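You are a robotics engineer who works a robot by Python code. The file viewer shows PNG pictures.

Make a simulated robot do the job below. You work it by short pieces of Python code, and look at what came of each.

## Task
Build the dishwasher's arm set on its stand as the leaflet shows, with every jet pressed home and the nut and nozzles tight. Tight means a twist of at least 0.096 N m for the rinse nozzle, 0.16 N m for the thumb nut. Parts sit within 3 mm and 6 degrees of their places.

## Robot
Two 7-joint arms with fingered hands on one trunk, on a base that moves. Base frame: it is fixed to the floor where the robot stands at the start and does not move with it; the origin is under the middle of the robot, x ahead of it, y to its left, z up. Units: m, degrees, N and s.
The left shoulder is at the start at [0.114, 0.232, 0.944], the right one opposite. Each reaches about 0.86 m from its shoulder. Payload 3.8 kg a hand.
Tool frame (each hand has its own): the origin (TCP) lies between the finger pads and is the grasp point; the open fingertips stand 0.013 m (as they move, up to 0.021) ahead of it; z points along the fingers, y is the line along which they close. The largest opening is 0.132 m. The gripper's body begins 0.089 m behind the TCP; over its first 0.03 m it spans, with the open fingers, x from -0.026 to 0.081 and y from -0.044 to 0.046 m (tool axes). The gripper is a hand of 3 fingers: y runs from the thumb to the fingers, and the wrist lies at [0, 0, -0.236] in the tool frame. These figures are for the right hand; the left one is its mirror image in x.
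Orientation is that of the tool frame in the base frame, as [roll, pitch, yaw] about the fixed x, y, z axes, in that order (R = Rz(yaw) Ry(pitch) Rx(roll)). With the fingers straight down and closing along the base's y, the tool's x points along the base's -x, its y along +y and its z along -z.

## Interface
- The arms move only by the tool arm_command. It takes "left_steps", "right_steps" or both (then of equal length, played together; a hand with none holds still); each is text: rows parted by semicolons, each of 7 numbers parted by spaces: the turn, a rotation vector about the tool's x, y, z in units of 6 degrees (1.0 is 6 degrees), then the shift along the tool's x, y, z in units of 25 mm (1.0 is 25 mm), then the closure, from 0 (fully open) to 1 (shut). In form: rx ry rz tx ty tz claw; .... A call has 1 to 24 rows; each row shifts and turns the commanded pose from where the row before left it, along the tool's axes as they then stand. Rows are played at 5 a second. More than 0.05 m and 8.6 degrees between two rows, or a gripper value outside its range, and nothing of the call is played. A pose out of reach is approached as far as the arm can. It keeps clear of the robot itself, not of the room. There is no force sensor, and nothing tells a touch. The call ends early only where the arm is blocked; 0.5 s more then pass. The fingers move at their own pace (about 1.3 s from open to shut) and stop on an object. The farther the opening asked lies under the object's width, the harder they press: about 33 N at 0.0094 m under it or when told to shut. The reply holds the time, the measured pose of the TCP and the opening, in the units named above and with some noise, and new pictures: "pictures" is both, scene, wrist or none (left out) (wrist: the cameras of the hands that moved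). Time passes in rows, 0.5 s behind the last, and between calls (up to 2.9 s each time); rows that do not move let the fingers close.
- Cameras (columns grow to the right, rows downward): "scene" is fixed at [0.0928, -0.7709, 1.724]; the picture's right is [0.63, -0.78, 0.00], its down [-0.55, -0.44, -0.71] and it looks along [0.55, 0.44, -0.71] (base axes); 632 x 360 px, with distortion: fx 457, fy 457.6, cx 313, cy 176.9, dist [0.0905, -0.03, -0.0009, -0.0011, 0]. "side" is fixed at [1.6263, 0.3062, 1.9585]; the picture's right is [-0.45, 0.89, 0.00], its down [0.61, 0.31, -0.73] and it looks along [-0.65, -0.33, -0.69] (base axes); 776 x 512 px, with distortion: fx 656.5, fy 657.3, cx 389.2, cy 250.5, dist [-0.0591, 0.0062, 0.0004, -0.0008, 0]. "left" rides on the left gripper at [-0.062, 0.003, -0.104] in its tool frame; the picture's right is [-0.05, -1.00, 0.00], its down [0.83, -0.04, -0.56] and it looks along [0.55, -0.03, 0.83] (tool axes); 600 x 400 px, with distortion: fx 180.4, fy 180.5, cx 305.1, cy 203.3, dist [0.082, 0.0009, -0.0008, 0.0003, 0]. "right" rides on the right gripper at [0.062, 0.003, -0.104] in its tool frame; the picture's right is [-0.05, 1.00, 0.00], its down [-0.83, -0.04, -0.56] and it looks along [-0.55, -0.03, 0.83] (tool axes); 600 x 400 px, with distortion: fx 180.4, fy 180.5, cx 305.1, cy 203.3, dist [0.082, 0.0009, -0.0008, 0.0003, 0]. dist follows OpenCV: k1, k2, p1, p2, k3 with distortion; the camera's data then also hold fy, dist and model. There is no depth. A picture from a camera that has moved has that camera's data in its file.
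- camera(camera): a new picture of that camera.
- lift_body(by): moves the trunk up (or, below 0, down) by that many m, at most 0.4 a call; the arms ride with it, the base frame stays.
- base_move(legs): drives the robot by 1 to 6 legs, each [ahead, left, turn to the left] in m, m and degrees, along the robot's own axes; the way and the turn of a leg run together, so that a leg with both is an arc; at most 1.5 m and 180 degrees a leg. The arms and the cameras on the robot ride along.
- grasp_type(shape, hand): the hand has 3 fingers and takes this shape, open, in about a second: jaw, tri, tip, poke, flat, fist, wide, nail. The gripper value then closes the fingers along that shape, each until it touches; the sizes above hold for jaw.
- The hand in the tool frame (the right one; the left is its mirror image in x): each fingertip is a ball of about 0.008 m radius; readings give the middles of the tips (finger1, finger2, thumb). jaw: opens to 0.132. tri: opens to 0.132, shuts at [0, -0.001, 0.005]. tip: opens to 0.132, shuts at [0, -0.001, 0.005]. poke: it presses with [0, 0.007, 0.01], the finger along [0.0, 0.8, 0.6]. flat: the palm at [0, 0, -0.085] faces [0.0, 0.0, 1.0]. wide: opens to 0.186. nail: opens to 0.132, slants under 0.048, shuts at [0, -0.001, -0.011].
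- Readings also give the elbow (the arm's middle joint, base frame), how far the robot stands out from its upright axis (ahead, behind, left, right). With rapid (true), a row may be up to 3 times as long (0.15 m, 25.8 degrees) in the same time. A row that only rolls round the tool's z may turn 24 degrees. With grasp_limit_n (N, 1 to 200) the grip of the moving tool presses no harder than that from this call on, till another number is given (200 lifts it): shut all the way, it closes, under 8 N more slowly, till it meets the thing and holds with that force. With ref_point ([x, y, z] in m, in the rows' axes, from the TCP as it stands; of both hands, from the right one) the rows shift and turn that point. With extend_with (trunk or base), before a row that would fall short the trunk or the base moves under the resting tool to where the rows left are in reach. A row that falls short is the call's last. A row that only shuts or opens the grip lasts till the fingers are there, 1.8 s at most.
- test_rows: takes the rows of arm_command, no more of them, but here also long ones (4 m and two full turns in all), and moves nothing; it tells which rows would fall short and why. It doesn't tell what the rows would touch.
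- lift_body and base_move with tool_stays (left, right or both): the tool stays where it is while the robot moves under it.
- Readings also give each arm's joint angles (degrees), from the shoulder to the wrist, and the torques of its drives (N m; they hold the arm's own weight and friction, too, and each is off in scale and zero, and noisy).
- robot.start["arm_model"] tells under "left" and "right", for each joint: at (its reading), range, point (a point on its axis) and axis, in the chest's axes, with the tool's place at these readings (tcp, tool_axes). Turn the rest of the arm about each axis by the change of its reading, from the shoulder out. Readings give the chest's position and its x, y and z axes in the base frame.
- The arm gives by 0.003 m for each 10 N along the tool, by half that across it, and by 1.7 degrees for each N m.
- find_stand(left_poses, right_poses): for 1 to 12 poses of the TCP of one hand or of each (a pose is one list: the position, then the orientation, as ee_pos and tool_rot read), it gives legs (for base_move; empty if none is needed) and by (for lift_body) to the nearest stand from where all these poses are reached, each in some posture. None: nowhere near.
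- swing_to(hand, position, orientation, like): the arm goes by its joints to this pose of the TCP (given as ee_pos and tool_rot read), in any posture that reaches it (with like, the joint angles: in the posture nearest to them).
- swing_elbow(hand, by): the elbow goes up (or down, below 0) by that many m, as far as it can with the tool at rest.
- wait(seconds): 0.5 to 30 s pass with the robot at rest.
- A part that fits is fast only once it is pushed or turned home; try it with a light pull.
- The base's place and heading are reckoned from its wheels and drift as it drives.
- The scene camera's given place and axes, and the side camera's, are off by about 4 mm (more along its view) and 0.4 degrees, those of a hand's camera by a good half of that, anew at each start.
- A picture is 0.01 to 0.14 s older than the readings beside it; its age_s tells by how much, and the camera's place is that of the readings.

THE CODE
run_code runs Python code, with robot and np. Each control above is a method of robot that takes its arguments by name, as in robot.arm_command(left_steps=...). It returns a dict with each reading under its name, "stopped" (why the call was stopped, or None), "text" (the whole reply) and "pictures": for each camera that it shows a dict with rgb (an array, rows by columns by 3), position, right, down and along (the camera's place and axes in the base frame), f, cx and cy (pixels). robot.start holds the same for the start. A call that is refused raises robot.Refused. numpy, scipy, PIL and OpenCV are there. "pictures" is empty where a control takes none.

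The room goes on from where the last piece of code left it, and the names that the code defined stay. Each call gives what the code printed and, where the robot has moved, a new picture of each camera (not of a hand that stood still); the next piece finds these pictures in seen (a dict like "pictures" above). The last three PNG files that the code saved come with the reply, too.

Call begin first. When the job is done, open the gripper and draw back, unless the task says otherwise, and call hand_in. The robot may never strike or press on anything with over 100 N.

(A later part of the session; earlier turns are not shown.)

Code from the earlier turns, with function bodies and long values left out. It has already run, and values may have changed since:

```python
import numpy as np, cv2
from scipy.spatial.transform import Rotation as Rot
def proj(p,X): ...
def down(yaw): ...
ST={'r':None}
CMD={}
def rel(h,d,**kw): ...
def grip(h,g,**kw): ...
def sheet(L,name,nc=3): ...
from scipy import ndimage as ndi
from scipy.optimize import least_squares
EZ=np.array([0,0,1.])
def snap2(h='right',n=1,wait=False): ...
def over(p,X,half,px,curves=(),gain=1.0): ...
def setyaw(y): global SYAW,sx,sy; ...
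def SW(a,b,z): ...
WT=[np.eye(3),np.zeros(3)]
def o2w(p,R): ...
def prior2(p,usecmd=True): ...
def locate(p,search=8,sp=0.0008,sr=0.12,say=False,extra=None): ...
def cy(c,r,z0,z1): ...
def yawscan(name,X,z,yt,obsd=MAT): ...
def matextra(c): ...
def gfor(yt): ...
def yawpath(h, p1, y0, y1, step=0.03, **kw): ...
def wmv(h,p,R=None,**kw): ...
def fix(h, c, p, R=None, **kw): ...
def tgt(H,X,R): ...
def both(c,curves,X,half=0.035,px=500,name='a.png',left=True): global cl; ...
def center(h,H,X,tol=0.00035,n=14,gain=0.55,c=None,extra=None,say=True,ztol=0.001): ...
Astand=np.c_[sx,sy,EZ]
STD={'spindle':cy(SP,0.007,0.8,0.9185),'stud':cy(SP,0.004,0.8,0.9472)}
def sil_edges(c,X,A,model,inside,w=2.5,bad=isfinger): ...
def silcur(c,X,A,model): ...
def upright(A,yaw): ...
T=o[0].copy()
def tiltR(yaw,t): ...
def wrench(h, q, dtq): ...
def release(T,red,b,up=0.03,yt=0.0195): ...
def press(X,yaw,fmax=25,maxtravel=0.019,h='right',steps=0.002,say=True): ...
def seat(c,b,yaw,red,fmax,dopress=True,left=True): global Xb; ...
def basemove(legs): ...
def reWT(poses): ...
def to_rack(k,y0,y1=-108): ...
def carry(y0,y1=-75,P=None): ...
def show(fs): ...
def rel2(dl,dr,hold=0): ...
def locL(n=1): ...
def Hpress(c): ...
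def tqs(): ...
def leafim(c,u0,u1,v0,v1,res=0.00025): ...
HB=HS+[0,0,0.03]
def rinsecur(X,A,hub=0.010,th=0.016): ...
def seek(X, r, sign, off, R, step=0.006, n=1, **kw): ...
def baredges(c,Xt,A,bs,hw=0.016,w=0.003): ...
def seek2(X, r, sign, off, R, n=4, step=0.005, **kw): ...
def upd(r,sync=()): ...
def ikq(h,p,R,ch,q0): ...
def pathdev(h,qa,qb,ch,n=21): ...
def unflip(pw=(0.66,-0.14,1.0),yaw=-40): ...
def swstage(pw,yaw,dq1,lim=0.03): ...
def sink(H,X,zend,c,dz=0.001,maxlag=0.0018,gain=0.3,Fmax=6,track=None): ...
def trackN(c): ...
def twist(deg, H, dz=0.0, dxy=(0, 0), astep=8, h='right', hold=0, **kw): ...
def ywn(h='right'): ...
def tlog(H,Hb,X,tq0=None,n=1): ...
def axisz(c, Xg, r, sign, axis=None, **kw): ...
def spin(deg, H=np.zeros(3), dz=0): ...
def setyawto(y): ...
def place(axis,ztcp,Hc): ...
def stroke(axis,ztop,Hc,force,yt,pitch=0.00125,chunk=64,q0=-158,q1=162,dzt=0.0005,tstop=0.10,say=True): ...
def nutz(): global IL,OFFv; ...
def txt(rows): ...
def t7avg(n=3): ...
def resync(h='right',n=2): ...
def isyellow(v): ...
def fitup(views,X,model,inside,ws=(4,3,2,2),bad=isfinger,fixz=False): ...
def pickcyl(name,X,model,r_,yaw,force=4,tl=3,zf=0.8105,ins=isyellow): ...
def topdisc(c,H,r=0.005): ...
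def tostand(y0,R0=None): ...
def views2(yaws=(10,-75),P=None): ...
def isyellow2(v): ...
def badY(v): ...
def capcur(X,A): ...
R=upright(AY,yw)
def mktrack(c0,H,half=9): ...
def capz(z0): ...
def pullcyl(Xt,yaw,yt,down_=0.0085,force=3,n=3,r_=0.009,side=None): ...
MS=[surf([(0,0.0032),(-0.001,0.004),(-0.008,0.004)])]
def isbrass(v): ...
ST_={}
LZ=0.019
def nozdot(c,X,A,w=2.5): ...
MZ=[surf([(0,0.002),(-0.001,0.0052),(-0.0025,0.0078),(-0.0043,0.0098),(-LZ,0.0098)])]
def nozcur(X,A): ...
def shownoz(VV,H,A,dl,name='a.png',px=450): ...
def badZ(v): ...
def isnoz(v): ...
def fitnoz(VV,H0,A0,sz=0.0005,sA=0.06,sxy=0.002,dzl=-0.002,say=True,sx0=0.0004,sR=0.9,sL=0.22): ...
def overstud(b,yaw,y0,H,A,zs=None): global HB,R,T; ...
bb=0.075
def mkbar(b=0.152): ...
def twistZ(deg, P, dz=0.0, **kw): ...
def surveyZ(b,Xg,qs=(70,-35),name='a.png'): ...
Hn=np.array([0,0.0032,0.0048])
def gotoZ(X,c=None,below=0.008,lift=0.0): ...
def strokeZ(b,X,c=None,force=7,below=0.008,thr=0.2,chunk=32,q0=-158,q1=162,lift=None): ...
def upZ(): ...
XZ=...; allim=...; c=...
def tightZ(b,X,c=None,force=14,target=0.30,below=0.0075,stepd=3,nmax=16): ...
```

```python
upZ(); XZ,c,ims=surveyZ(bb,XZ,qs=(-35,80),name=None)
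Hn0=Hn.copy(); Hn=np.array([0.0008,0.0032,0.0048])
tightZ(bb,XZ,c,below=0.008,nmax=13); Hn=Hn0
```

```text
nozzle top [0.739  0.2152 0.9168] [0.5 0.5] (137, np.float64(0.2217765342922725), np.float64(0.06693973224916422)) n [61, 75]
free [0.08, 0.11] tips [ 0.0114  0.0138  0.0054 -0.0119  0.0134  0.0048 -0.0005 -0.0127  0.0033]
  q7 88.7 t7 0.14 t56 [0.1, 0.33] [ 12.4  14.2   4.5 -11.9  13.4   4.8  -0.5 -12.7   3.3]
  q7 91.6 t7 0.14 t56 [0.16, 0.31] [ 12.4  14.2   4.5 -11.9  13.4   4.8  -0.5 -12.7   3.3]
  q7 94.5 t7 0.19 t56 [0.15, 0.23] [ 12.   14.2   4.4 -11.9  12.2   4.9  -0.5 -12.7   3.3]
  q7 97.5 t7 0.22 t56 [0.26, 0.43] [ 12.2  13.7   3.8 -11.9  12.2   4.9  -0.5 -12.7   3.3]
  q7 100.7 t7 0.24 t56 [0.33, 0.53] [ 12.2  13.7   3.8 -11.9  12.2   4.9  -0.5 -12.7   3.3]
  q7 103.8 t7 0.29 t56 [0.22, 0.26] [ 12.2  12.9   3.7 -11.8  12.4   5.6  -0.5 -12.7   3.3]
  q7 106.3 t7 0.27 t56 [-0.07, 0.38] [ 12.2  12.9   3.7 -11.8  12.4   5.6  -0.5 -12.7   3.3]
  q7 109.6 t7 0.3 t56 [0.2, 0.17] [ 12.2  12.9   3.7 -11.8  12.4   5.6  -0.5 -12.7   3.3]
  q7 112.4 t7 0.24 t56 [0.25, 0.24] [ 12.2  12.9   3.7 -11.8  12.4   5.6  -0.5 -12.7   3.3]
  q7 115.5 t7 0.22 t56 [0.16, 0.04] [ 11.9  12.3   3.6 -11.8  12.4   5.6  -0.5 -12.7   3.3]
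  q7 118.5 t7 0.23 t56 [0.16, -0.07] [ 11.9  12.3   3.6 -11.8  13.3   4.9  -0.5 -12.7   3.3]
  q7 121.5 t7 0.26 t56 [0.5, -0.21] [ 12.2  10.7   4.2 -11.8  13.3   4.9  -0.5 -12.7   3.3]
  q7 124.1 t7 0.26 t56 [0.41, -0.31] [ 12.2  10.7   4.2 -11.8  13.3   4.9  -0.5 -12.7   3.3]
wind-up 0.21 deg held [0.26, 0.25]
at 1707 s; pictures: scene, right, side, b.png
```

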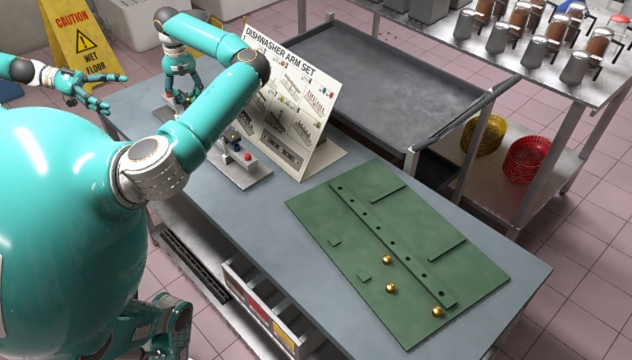

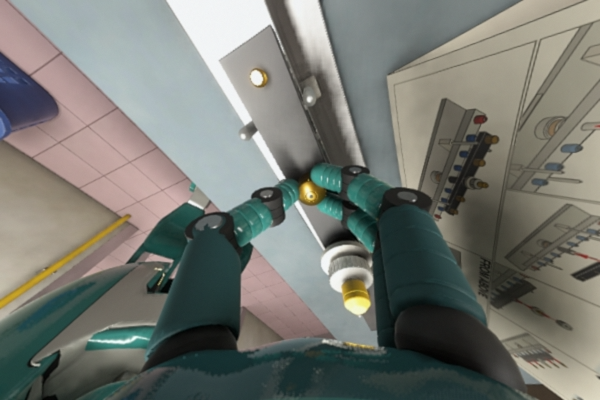

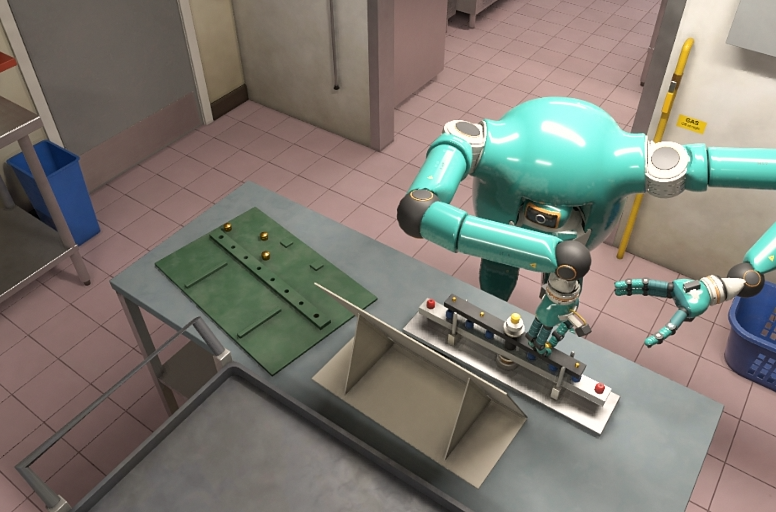

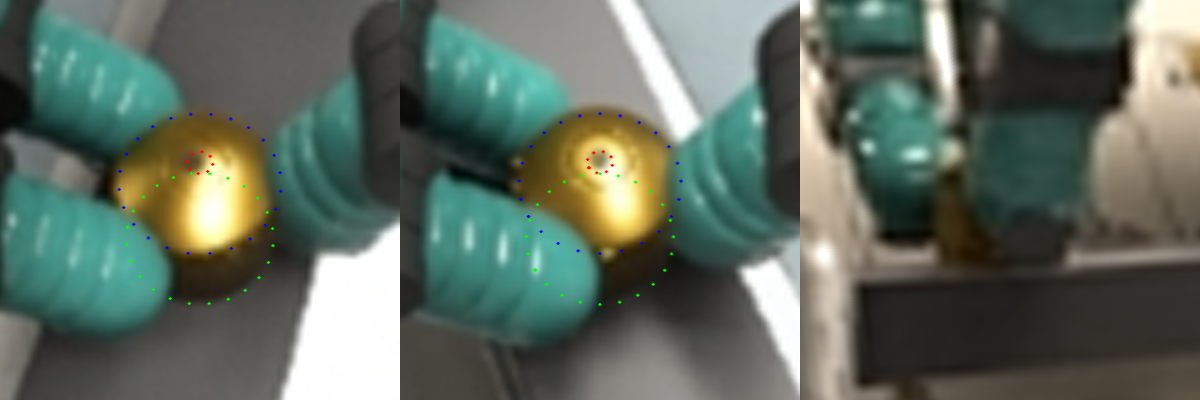

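```python
upZ(); XZ,c,ims=surveyZ(bb,XZ,qs=(80,0),name=None); NZ={bb:XZ.copy()}; STD['N%g'%bb]=cy(XZ,0.01,0.9,0.919)
resync()
NP={'n2':np.array([0.6935,-0.520,0.817]),'n3':np.array([0.6347,-0.5667,0.817]),'n4':np.array([0.6494,-0.6744,0.817])}
for k in NP: yawscan(k,NP[k],0.815,0.0215)
w=o2w(*CMD['right'])[0]; wmv('right',[w[0],w[1],1.0],say=False); wmv('right',[0.67,0.15,1.005],say=False); yawpath('right',[0.69,-0.10,0.99],ywn(),-10,say=False); wmv('right',[0.72,-0.40,0.93],down(-15)); wmv('right',NP['n2']+[0,0,0.06],down(-15))
c=locate(snap2(n=2),extra=matextra,say=True); o=fitup([c],NP['n2'],MZ,isnoz,bad=badZ,fixz=True); print(o)
sheet(ims+[over(c,NP['n2'],0.04,400,nozcur(o[0],np.eye(3)))],'a.png',4)
```

```text
nozzle top [0.737  0.2159 0.9165] [-1.6  0.9] (143, np.float64(0.21074037166827056), np.float64(-0.01311896340076091)) n [72, 94]
resync [1.4 0.4 5.2]
n2 -170:-4 -160:-5 -150:-6 -140:-6 -130:-6 -120:-6 -110:-5 -100:-5 -90:-6 -80:-6 -70:-6 -60:-6 -50:-4 -40:-2 -30:0 -20:4 -10:8 0:10 10:6 20:3 30:1 40:-1 50:-3 60:-4 70:-4 80:-4 90:-3 100:-2 110:-0 120:2 130:5 140:8 150:9 160:6 170:2
n3 -170:33 -160:29 -150:26 -140:24 -130:24 -120:24 -110:25 -100:24 -90:22 -80:19 -70:18 -60:19 -50:21 -40:18 -30:18 -20:20 -10:23 0:28 10:34 20:40 30:36 40:33 50:31 60:29 70:29 80:29 90:30 100:30 110:26 120:24 130:23 140:25 150:27 160:31 170:35
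n4 -170:2 -160:-2 -150:-5 -140:-6 -130:-6 -120:-6 -110:-6 -100:-6 -90:-6 -80:-6 -70:-6 -60:-6 -50:-6 -40:-6 -30:-4 -20:-1 -10:3 0:7 10:10 20:7 30:3 40:0 50:-3 60:-6 70:-6 80:-6 90:-6 100:-6 110:-5 120:-3 130:0 140:3 150:7 160:11 170:9
right t=1719.5 p=[ 0.7186 -0.4015  0.929 ] rpy=[179.8  -0.3 165. ] open=0.0276 q=[100.6, 135.2, -84.5, 105.3, 110.5, -82.5, -64.7] err_mm=[-1.8 -0.1 -0.8] errdeg=[0.3 0.2 0. ]
right t=1721.0 p=[ 0.6908 -0.5222  0.8749] rpy=[179.9  -0.2 164.9] open=0.0276 q=[101.7, 136.1, -102.1, 88.3, 112.8, -73.6, -87.7] err_mm=[-3.1 -0.8 -1.9] errdeg=[ 0.1  0.2 -0.1]
loc right n 2 res 0.03 dev mm [ 1.1 -0.3 -0.3] deg [-0.04 -0.01  0.02] tcp [ 0.6902 -0.5207  0.8747]
(array([ 0.6935, -0.5199,  0.817 ]), 66, np.float64(0.1296236173147676), np.float64(-0.05547369852755117))
at 1721 s; pictures: scene, right, side, a.png
```

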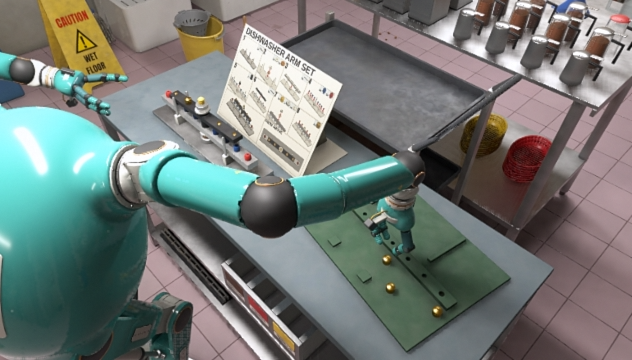

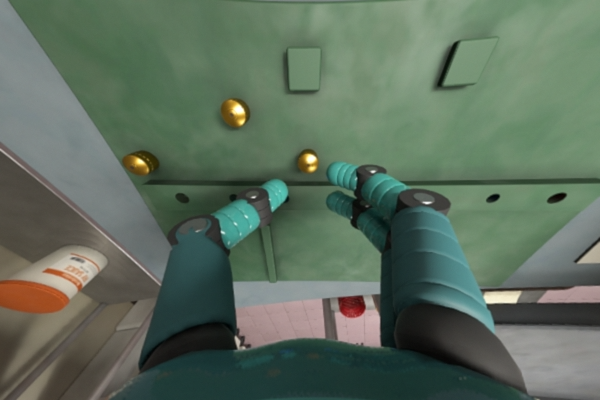

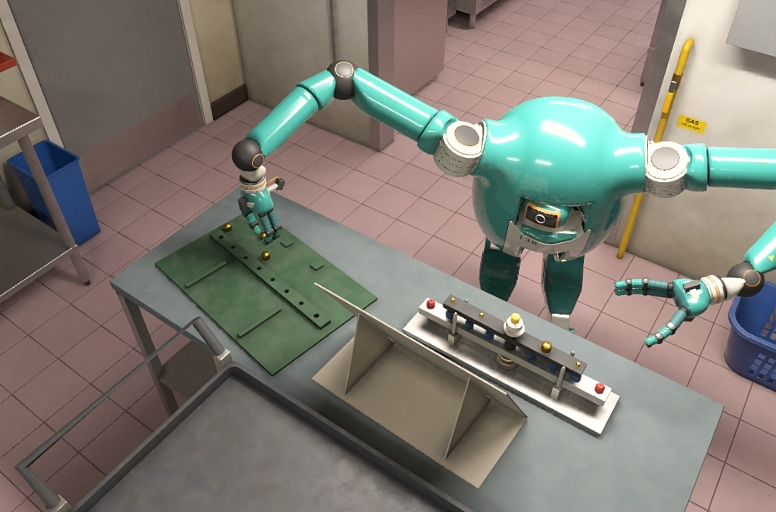

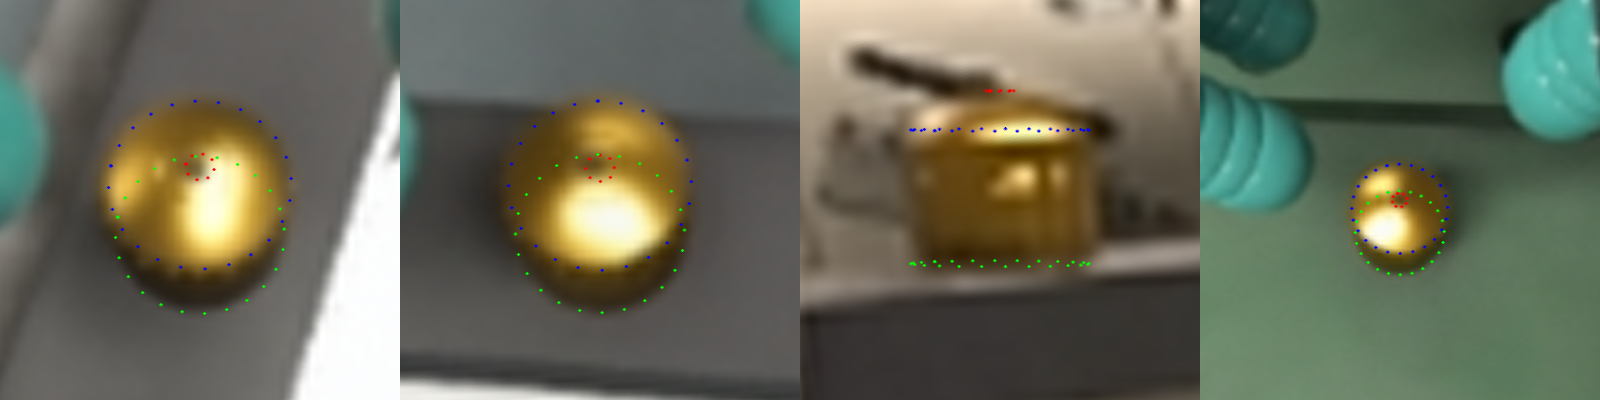

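```python
def cmdsync(n=4):
    d=[]
    for i in range(n):
        rel('right',[0,0,0.003*(1 if i%2==0 else -1)],say=False); p=snap2(); tp,tR=prior2(p,usecmd=False); d.append(tp-o2w(*CMD['right'])[0])
    d=np.mean(d,0); CMD['right']=(CMD['right'][0]+WT[0].T@d,CMD['right'][1]); print('cmdsync',(d*1000).round(1))
cmdsync()
HZ,AZ,c=pickcyl('n2',o[0],MZ,0.010,-3,zf=0.8103,ins=isnoz); print(ST['r']['right_joint angles'])
```

```text
cmdsync [-3.3 -0.5 -0.4]
lm 2 edges 59 seen off [-0.2  0.2] e [ -1.2  -2.4 -24.4] vs cmd 0.4
lm 2 edges 54 seen off [-0.1  0.3] e [  0.8  -0.6 -10.9] vs cmd -0.7
lm 2 edges 30 seen off [-0.   0.4] e [-0.3  0.5 -6.9] vs cmd 0.2
lm 0 edges 23 seen off [-1.5 -0. ] e [-0.2  0.5  0.2] vs cmd 0.1
tips [ 0.0137  0.0048  0.0129  0.0053 -0.0155  0.0043] 0.012 H [ 0.2  2.4 -2.1] was [ 0.3  3.4 -2. ]
fit H [ 0.58  2.31 -1.9 ] axis [ 0.033  0.04  -0.999] lean 2.9 n [40] med 0.07 dil [0.03] left du [0. 0.]
tips [ 0.0137  0.0048  0.0129  0.0053 -0.0155  0.0043] 0.012
[103.3, 133.6, -108.1, 85.1, 116.6, -70.1, -103.0]
at 1732 s; pictures: scene, right, side, a.png
```

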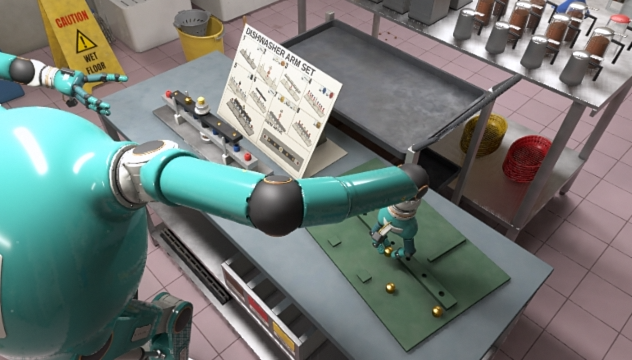

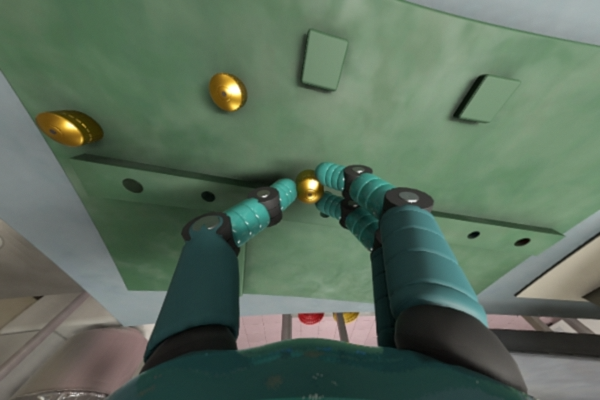

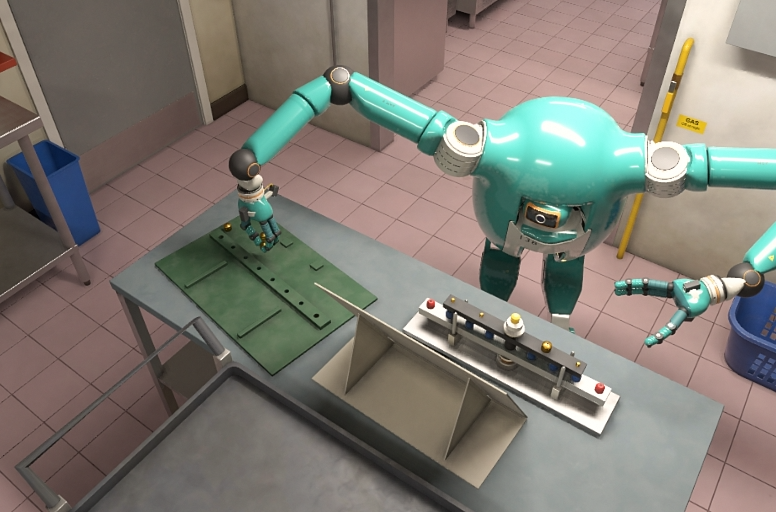

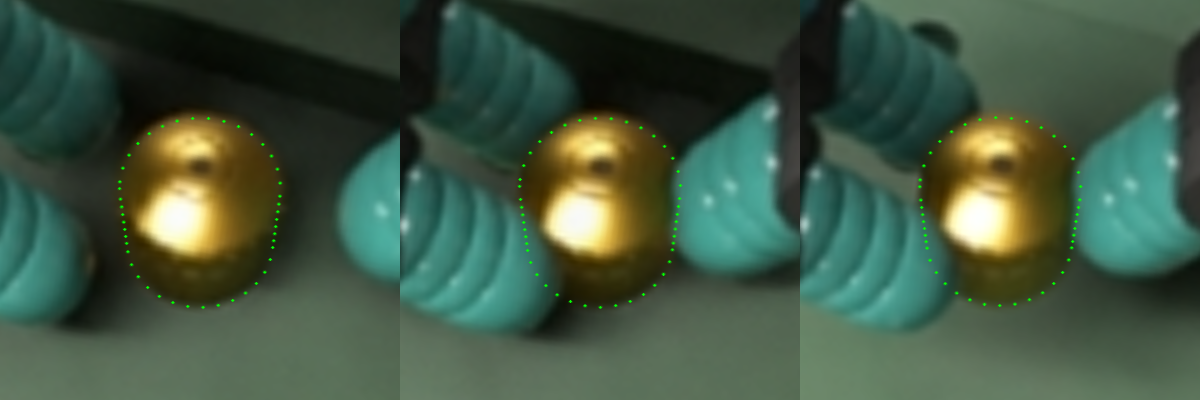

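```python
def tostand(y0):
    w=o2w(*CMD['right'])[0]; wmv('right',[w[0],w[1],0.89],say=False,step=0.015)
    if w[1]<-0.45: wmv('right',[0.71,-0.42,0.92],down(y0),say=False,step=0.02)
    wmv('right',[0.72,-0.27,0.95],down(y0),say=False,step=0.02)
    if ST['r']['right_joint angles'][0]<60:
        wmv('right',[0.66,-0.135,1.0],down(y0),say=False,step=0.02)
        for i in range(7):
            if ST['r']['right_joint angles'][0]>95: break
            assert swstage((0.66,-0.13 if ST['r']['right_joint angles'][0]<50 else -0.115,1.0),y0,50)
    wmv('right',[0.67,-0.05,1.0],down(y0),say=False,step=0.025); wmv('right',[0.63,0.2,0.99],down(y0),say=False,step=0.025)
def overstud(b,yaw,y0,H,A):
    global T,HB,R
    HB=H-LZ*A[:,2]; X=ST_[b]; vs=[]
    w=o2w(*CMD['right'])[0]; wmv('right',[w[0],w[1],1.0],say=False,step=0.02)
    if b<0: wmv('right',[0.66,X[1],1.0],say=False,step=0.025)
    yawpath('right',[X[0],X[1],1.0],y0,-70,say=False,step=0.02)
    for y in(-70,-12,yaw):
        R=upright(A,y); wmv('right',tgt(HB,X+[0,0,0.052],R)-0.004*R[:,0],R,say=False,step=0.015); vs.append(locate(snap2(n=3)))
    for it in range(2): o=fitup(vs,X if it==0 else o[0],MS,isbrass,ws=(4,3,2,2),bad=lambda v:v[1]>1.2*v[0]+3)
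    T=o[0]; print('stud',T,'moved',((T-X)@Astand*1000).round(2),o[1:],[v['n'] for v in vs]); c=vs[-1]
    ims=[over(v,T+[0,0,0.0],0.03,400,silcur(v,T,np.eye(3),MS)+nozcur(v['wp']+v['wR']@H,v['wR']@A)) for v in vs]
    cl=locL(3); sheet(ims+[over(cl,T,0.03,400,silcur(cl,T,np.eye(3),MS))],'b.png',4)
    return c
tostand(-3); VV=views2()
HZ,AZ,dl=fitnoz(VV,np.array([0,HZ[1],-0.0019]),tiltR(0,2).T@Astand); shownoz(VV,HZ,AZ,dl)
bb=-0.075; ST_[bb]=ST_[bb]+[0,0,0.002]; c=overstud(bb,45,-75,HZ,AZ)
```

```text
fit H [-0.03  2.73 -1.93] axis [ 0.019  0.066 -0.998] bottom [-0.4   1.47 17.02] n [67, 8, 79, 51] dil [-0.24  0.32 -0.11 -0.19] left shift [-0.1 -0.1 -1.3]
stud [0.719  0.0663 0.9116] moved [1.78 0.33 1.73] (97, np.float64(0.25031531465597595), np.float64(-0.4789439432045178)) [104, 68, 102]
at 1756 s; pictures: scene, right, side, a.png, b.png
```

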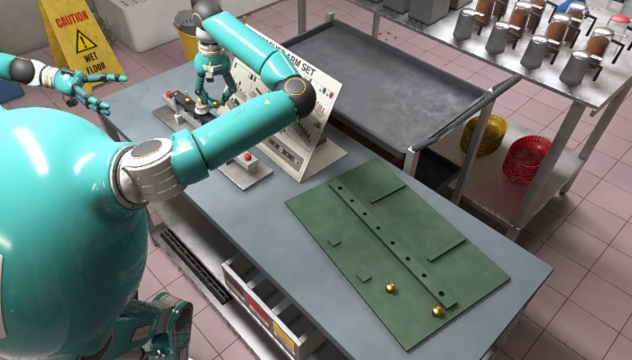

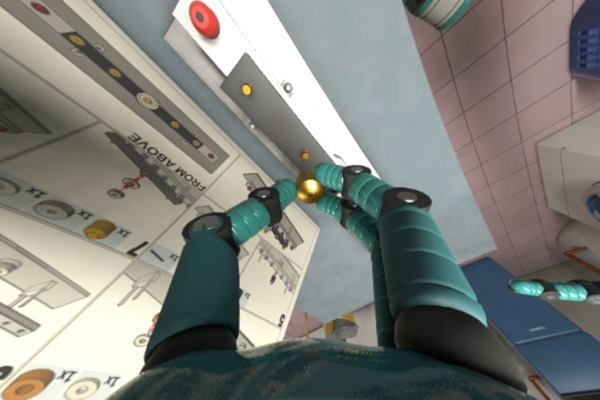

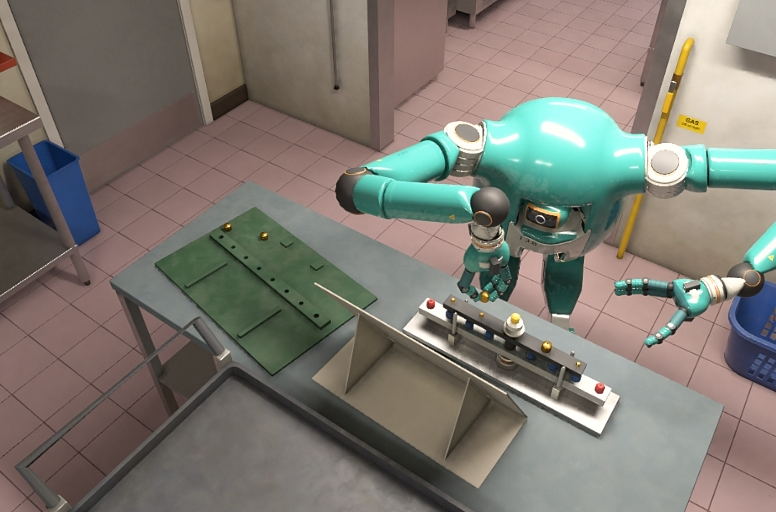

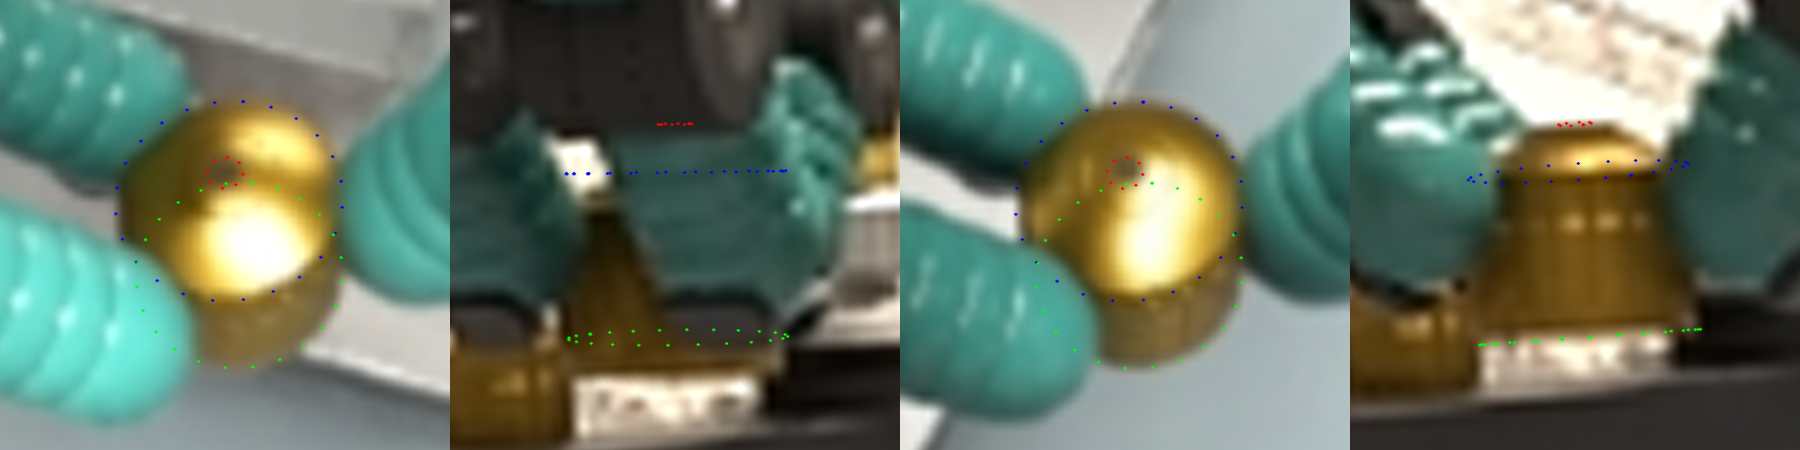

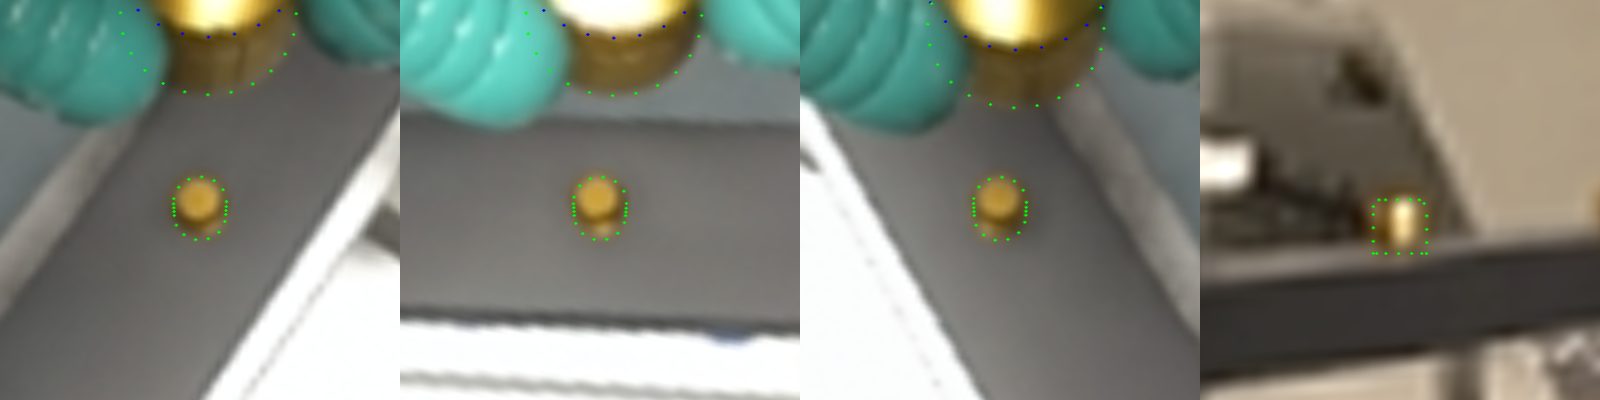

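```python
def fitnoz(VV,H0,A0,sz=0.0005,sA=0.06,sxy=0.002,say=True,sx0=0.0004,sR=0.9,sL=0.22):
    H=np.array(H0,float); A=A0.copy(); rt=np.zeros(3); nv=len(VV); DZ=np.zeros(nv); lat=0
    for i,(c,tp,tR) in enumerate(VV):
        if c['h']!='left': continue
        d=tp-c['position']; rt=np.cross(d,EZ); rt/=np.linalg.norm(rt); zz=np.arange(-0.008,0.006,0.0001); Bm=tp+tR@(H-LZ*A[:,2])
        P=Bm+np.linspace(-0.005,0.004,10)[:,None,None]*rt+zz[None,:,None]*EZ; uv=proj(c,P.reshape(-1,3)).reshape(10,-1,2).astype(np.float32)
        v=cv2.remap(c['rgb'].astype(np.float32),uv[...,0],uv[...,1],cv2.INTER_CUBIC); f=((v[...,0]-v[...,2])/(v.sum(-1)+30)).mean(0); DZ[i]=zz[ndi.gaussian_filter1d(f,4,order=1,mode='nearest').argmax()]
    for w in(3,3,2,2):
        E=[sil_edges(c,tp+tR@H+((DZ[i]*EZ+lat*rt) if c['h']=='left' else 0),tR@A,MZ,isnoz,w,badZ) for i,(c,tp,tR) in enumerate(VV)]
        E=[(np.array([e[0] for e in L]).reshape(-1,3),np.array([e[1] for e in L]).reshape(-1,2),np.array([e[2] for e in L]).reshape(-1,2)) for L in E]
        def f(x):
            An=A@Rot.from_rotvec([x[3],x[4],0]).as_matrix(); Hn_=H+x[:3]; r_=[]
            for i,((c,tp,tR),(M,U,N)) in enumerate(zip(VV,E)):
                if len(M):
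                    L=c['h']=='left'; dn=(DZ[i]+x[6+nv+i])*EZ+(lat+x[5])*rt; e=((proj(c,tp+(dn if L else 0)+(Hn_+M@An.T)@tR.T)-U)*N).sum(1)+x[6+i]*1000
                    r_.append(e/(np.where(M[:,2]<-0.008,sL,0.8) if L else sR))
            xg=Hn_[0]+An[0,2]/An[2,2]*(0.005-Hn_[2])
            return np.concatenate(r_+[np.repeat([(Hn_[2]-H0[2])/sz,xg/sx0],2),(Hn_-H0)[:2]/sxy,Rot.from_matrix(A0.T@An).as_rotvec()/sA,[(lat+x[5])/0.0005],x[6:6+nv]/0.0003,x[6+nv:]/0.003])
        s_=least_squares(f,np.zeros(6+2*nv),x_scale=1e-3,loss='cauchy' if w<3 else 'soft_l1'); x=s_.x; H=H+x[:3]; A=A@Rot.from_rotvec([x[3],x[4],0]).as_matrix(); DZ+=x[6+nv:]; lat+=x[5]
    if say: print('fit H',(H*1000).round(2),'axis',A[:,2].round(3),'bottom',((H-LZ*A[:,2])*1000).round(2),'n',[len(e[0]) for e in E],'left dz',(DZ*1000).round(1),'lat %.2f'%(lat*1000))
    return H,A,[DZ[i]*EZ+lat*rt for i in range(nv)]
def shownoz(VV,H,A,dl,name='a.png',px=400):
    ims=[]
    for i,(c,tp,tR) in enumerate(VV):
        X=tp+tR@H+(dl[i] if c['h']=='left' else 0); ims.append(over(c,X-[0,0,0.009],0.02,px,nozcur(X,tR@A)))
    if name: sheet(ims,name,4)
    return ims
HZ,AZ,dl=fitnoz(VV,np.array([0,0.0027,-0.0019]),tiltR(0,2).T@Astand); shownoz(VV,HZ,AZ,dl,'b.png'); HB=HZ-LZ*AZ[:,2]
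def engage(c,yaw=45,zmin=0.8955):
    R=upright(AZ,yaw); fix('right',c,tgt(HB,T+[0,0,0.012],R),R,step=0.01,say=False)
    c=center('right',HB,T+[0,0,0.006],tol=0.0009,n=4)
    c=center('right',HB,T+[0,0,0.002],tol=0.0003,n=10,ztol=0.0007,c=c)
    tr=mktrack(c,HZ+[0,0,0.004],8)
    c,ok=sink(HB,T,zmin,c,dz=0.0012,maxlag=0.0028,Fmax=3.2,gain=0.2,track=tr)
    both(c,nozcur(c['wp']+c['wR']@HZ,c['wR']@AZ),c['wp']+c['wR']@HB+[0,0,0.005],half=0.03)
    return c,ok
c,ok=engage(c)
```

```text
fit H [-0.04  2.72 -1.83] axis [ 0.024  0.066 -0.998] bottom [-0.49  1.47 17.13] n [69, 30, 86, 52] left dz [-0.  -3.9  0.  -1.1] lat -0.14
center [1.04, 0.96, 0.94, 0.15] err [-0.15 -0.   -0.07] n 81 res 0.07
center [0.15, 0.51, 0.47, 0.47, 0.59, 0.4, 0.41, 0.58, 0.62, 0.37, 0.38] err [0.35 0.13 0.23] n 81 res 0.07
  z 0.9122 lag 0.0 lat [ 0.3  -1.01] F [0.1 0.3 0. ] fz -0.2 t7 0.050 (0.0, 0.0, 1.0)
  z 0.9113 lag 0.3 lat [0.6  0.03] F [-0.3 -0.3  1. ] fz -0.8 t7 0.030 (0.0, 0.0, 1.0)
  z 0.9103 lag 0.5 lat [-0.34 -0.9 ] F [ 0.2 -0.  -0. ] fz -0.0 t7 0.100 (-0.2, 0.0, 1.0)
  z 0.9091 lag 0.6 lat [-0.02  0.3 ] F [ 0.1  0.6 -0.5] fz 0.3 t7 0.080 (0.0, 0.2, 1.0)
  z 0.9080 lag 0.6 lat [-0.15  0.22] F [ 0.3  0.7 -0. ] fz -0.4 t7 0.070 (-0.6, 0.0, 0.99)
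  z 0.9068 lag 0.7 lat [-0.17  0.15] F [ 0.2  0.8 -0. ] fz -0.3 t7 0.070 (-0.6, 0.2, 0.99)
  z 0.9059 lag 0.9 lat [-0.21  0.03] F [ 0.2  0.9 -0.4] fz -0.0 t7 0.070 (-0.4, 0.2, 0.99)
  z 0.9050 lag 1.2 lat [0.27 0.06] F [ 1.   1.6 -0.8] fz -0.0 t7 0.060 (-0.4, 0.2, 0.99)
  z 0.9040 lag 1.4 lat [ 0.05 -0.1 ] F [ 0.5  1.6 -1.7] fz 0.9 t7 0.100 (-0.4, 0.4, 0.99)
  z 0.9028 lag 1.4 lat [-0.52 -0.42] F [ 0.2  2.  -1.7] fz 1.0 t7 0.120 (-0.6, 0.6, 0.98)
  z 0.9014 lag 1.2 lat [-0.07 -0.86] F [ 0.6  2.9 -2.3] fz 1.1 t7 0.050 (-0.4, 0.6, 0.98)
  z 0.9012 lag 2.2 lat [ 0.02 -0.79] F [ 0.8  3.6 -3.4] fz 1.9 t7 0.130 (-0.4, 0.6, 0.98)
  resists
loc left n 41 res 0.15 dev mm [-1.3  2.   2.3] deg [-0.04 -0.28  0.1 ] tcp [0.5986 0.3594 0.9425]
at 1769 s; pictures: scene, right, side, b.png, a.png
```

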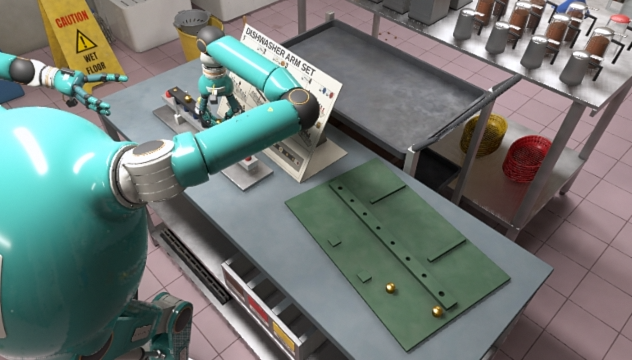

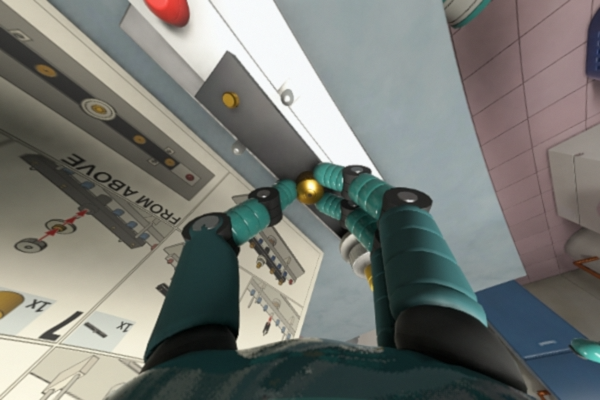

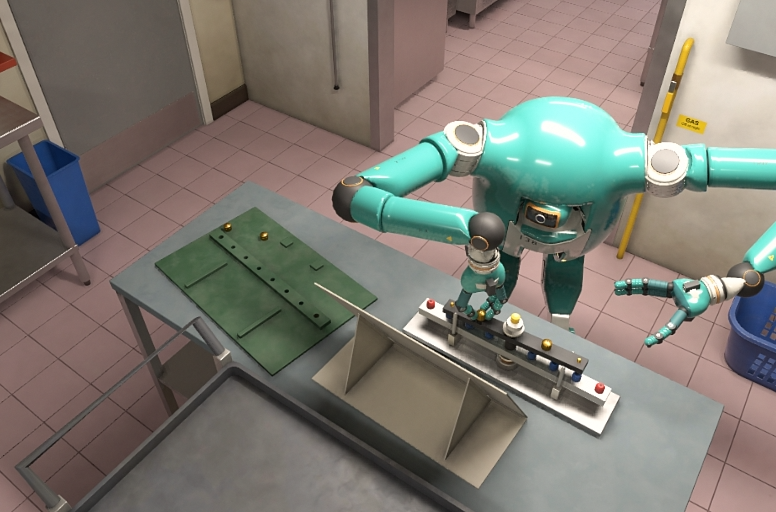

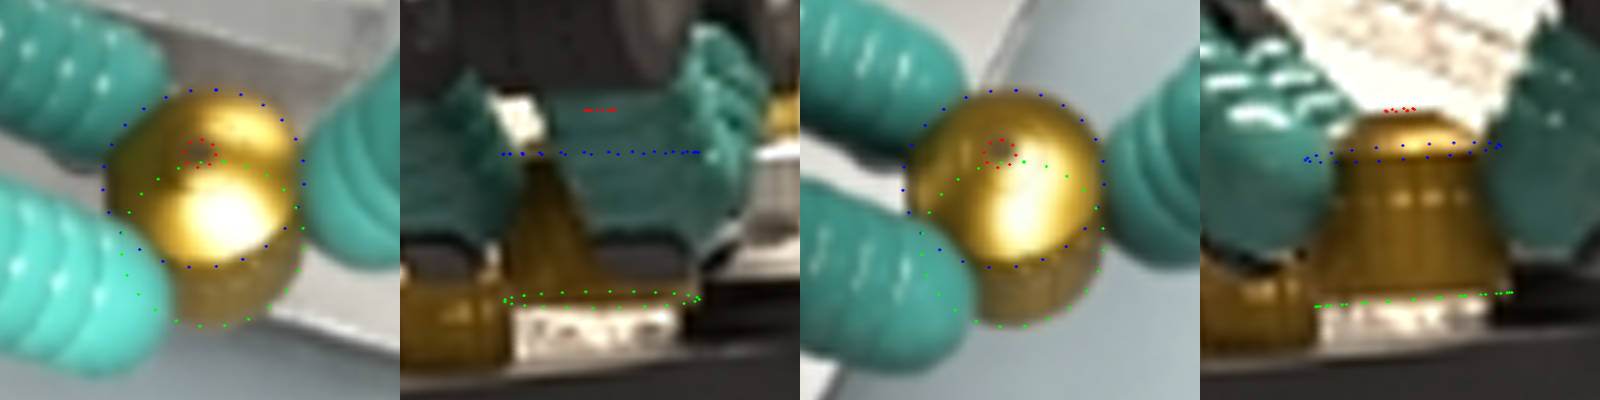

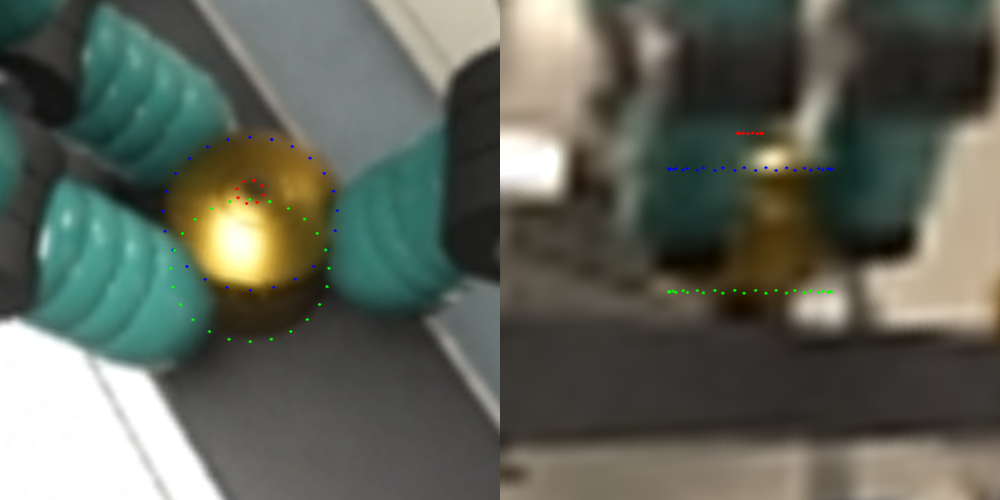

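```python
def firststroke(b,up=0.003):
    global XZ
    HcZ=HZ-0.007*AZ[:,2]; log=[]
    rel('right',WT[0].T@(np.sign(b)*0.0005*sy),say=False)
    for d in(24,24): log.append(twistZ(d,HcZ,dz=-0.0001)['right_joint torques'][6])
    tlog(HZ,HB,T)
    log.append(twistZ(24,HcZ,dz=up,dxy=-np.sign(b)*0.0007*sy[:2])['right_joint torques'][6]); c=tlog(HZ,HB,T)
    i0=over(locL(3),c['wp']+c['wR']@HB+[0,0,0.005],0.03,400)
    while ST['r']['right_joint angles'][6]<150:
        log.append(twistZ(min(32,161-ST['r']['right_joint angles'][6]),HcZ,dz=-0.0001)['right_joint torques'][6])
        if log[-1]>0.2: break
    print('t7',log); c=tlog(HZ,HB,T); Xg=np.r_[T[:2],0.9215]
    upZ(); wmv('right',o2w(*CMD['right'])[0],down(ywn()),say=False)
    XZ,c,ims=surveyZ(b,Xg,name=None); sheet([i0]+ims,'a.png',4); return c
c=firststroke(bb)
```

```text
yaw -3 q7 6 n 67 z 0.8999 cmdz 0.8989 lat [-0.6 -0.3] cmdlat [-2.4  0.7] t7 0.08 t56 [-0.2, 0.41] lag -0.21 op 0.0122 
yaw -27 q7 31 n 56 z 0.9025 cmdz 0.9019 lat [-0.1  0.6] cmdlat [-2.3  1.4] t7 0.06 t56 [-0.25, 0.45] lag -0.28 op 0.0127 
t7 [0.14, 0.08, 0.06, 0.12, 0.04, 0.15, 0.12]
yaw -153 q7 161 n 33 z 0.9027 cmdz 0.9015 lat [-0.9  0.8] cmdlat [-2.3  1.4] t7 0.12 t56 [-0.07, -0.11] lag -0.30 op 0.0127 
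nozzle top [0.7176 0.0667 0.9224] [-0.   0.5] (166, np.float64(0.17691176393170582), np.float64(0.15364094123127442)) n [97, 106]
at 1784 s; pictures: scene, right, side, a.png
```

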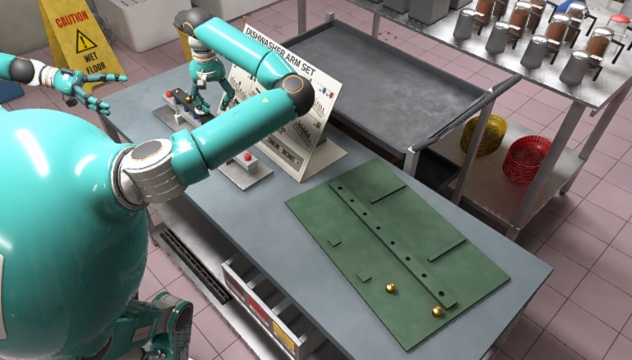

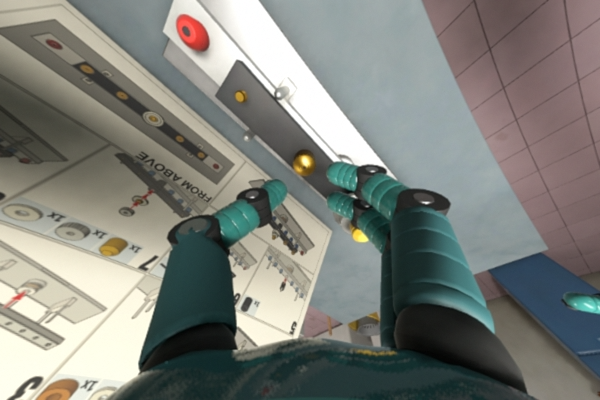

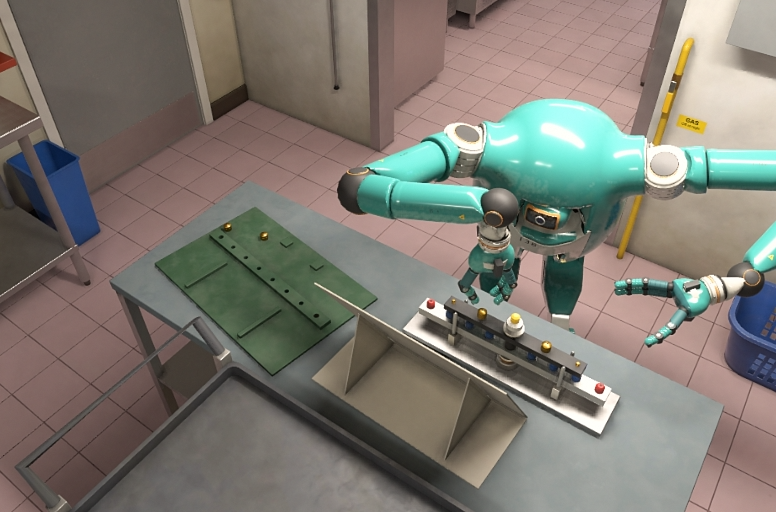

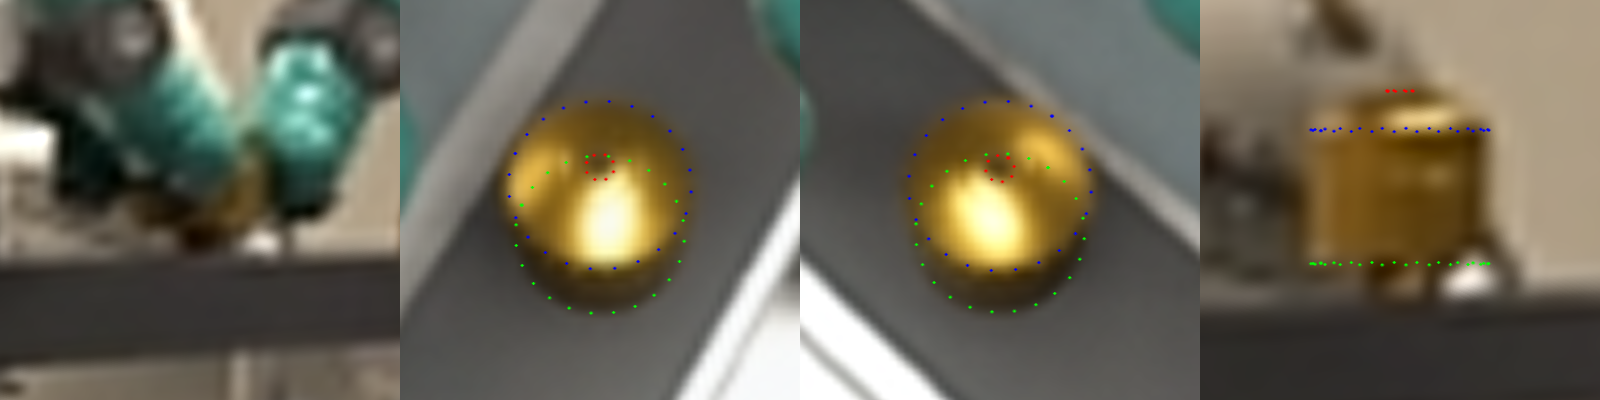

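```python
def rundown(b,c,n=3):
    global XZ
    allim=[]; rise=False
    for i in range(n):
        done,rise=strokeZ(b,XZ,c); upZ(); XZ,c,ims=surveyZ(b,XZ-[0,0,0.001*done/320],qs=(-35,80) if rise else (70,-35),name=None); allim+=ims
        if rise: print('torque rose after',done,'in stroke',i+1); break
    sheet(allim,'a.png',3); return c,rise
c,rise=rundown(bb,c); print(rise)
```

```text
start err [ 0.4 -0.2 -0.6] t7 [0.13, 0.07, 0.06, 0.11, 0.04, 0.09, 0.07, 0.12, 0.12, 0.12] tips [ 0.014   0.0048  0.0128  0.005  -0.0148  0.0035] -> [ 0.014   0.0048  0.0129  0.0059 -0.0148  0.0035]
nozzle top [0.719  0.0661 0.9212] [1.4 0.1] (165, np.float64(0.18701737756368614), np.float64(0.12559700875311344)) n [94, 104]
start err [ 0.5 -0.4 -0.3] t7 [0.14, 0.12, 0.13, 0.11, 0.04, 0.12, 0.13, 0.14, 0.1, 0.13] tips [ 0.0144  0.0052  0.0145  0.0057 -0.0144  0.004 ] -> [ 0.0132  0.0047  0.0133  0.0062 -0.0144  0.004 ]
nozzle top [0.7196 0.066  0.9202] [2.1 0.1] (158, np.float64(0.1854128816794591), np.float64(0.1535029046098531)) n [97, 103]
start err [ 0.2 -0.3  0.2] t7 [0.08, 0.14, 0.12, 0.15, 0.13, 0.13, 0.11, 0.21] tips [ 0.0117  0.0049  0.0147  0.0045 -0.014   0.0036] -> [ 0.0118  0.0052  0.0148  0.005  -0.0136  0.0046]
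nozzle top [0.719  0.0654 0.9197] [ 1.5 -0.6] (164, np.float64(0.1532183708259443), np.float64(0.09420877989994692)) n [105, 84]
torque rose after 256 in stroke 3
True
at 1867 s; pictures: scene, right, side, a.png
```

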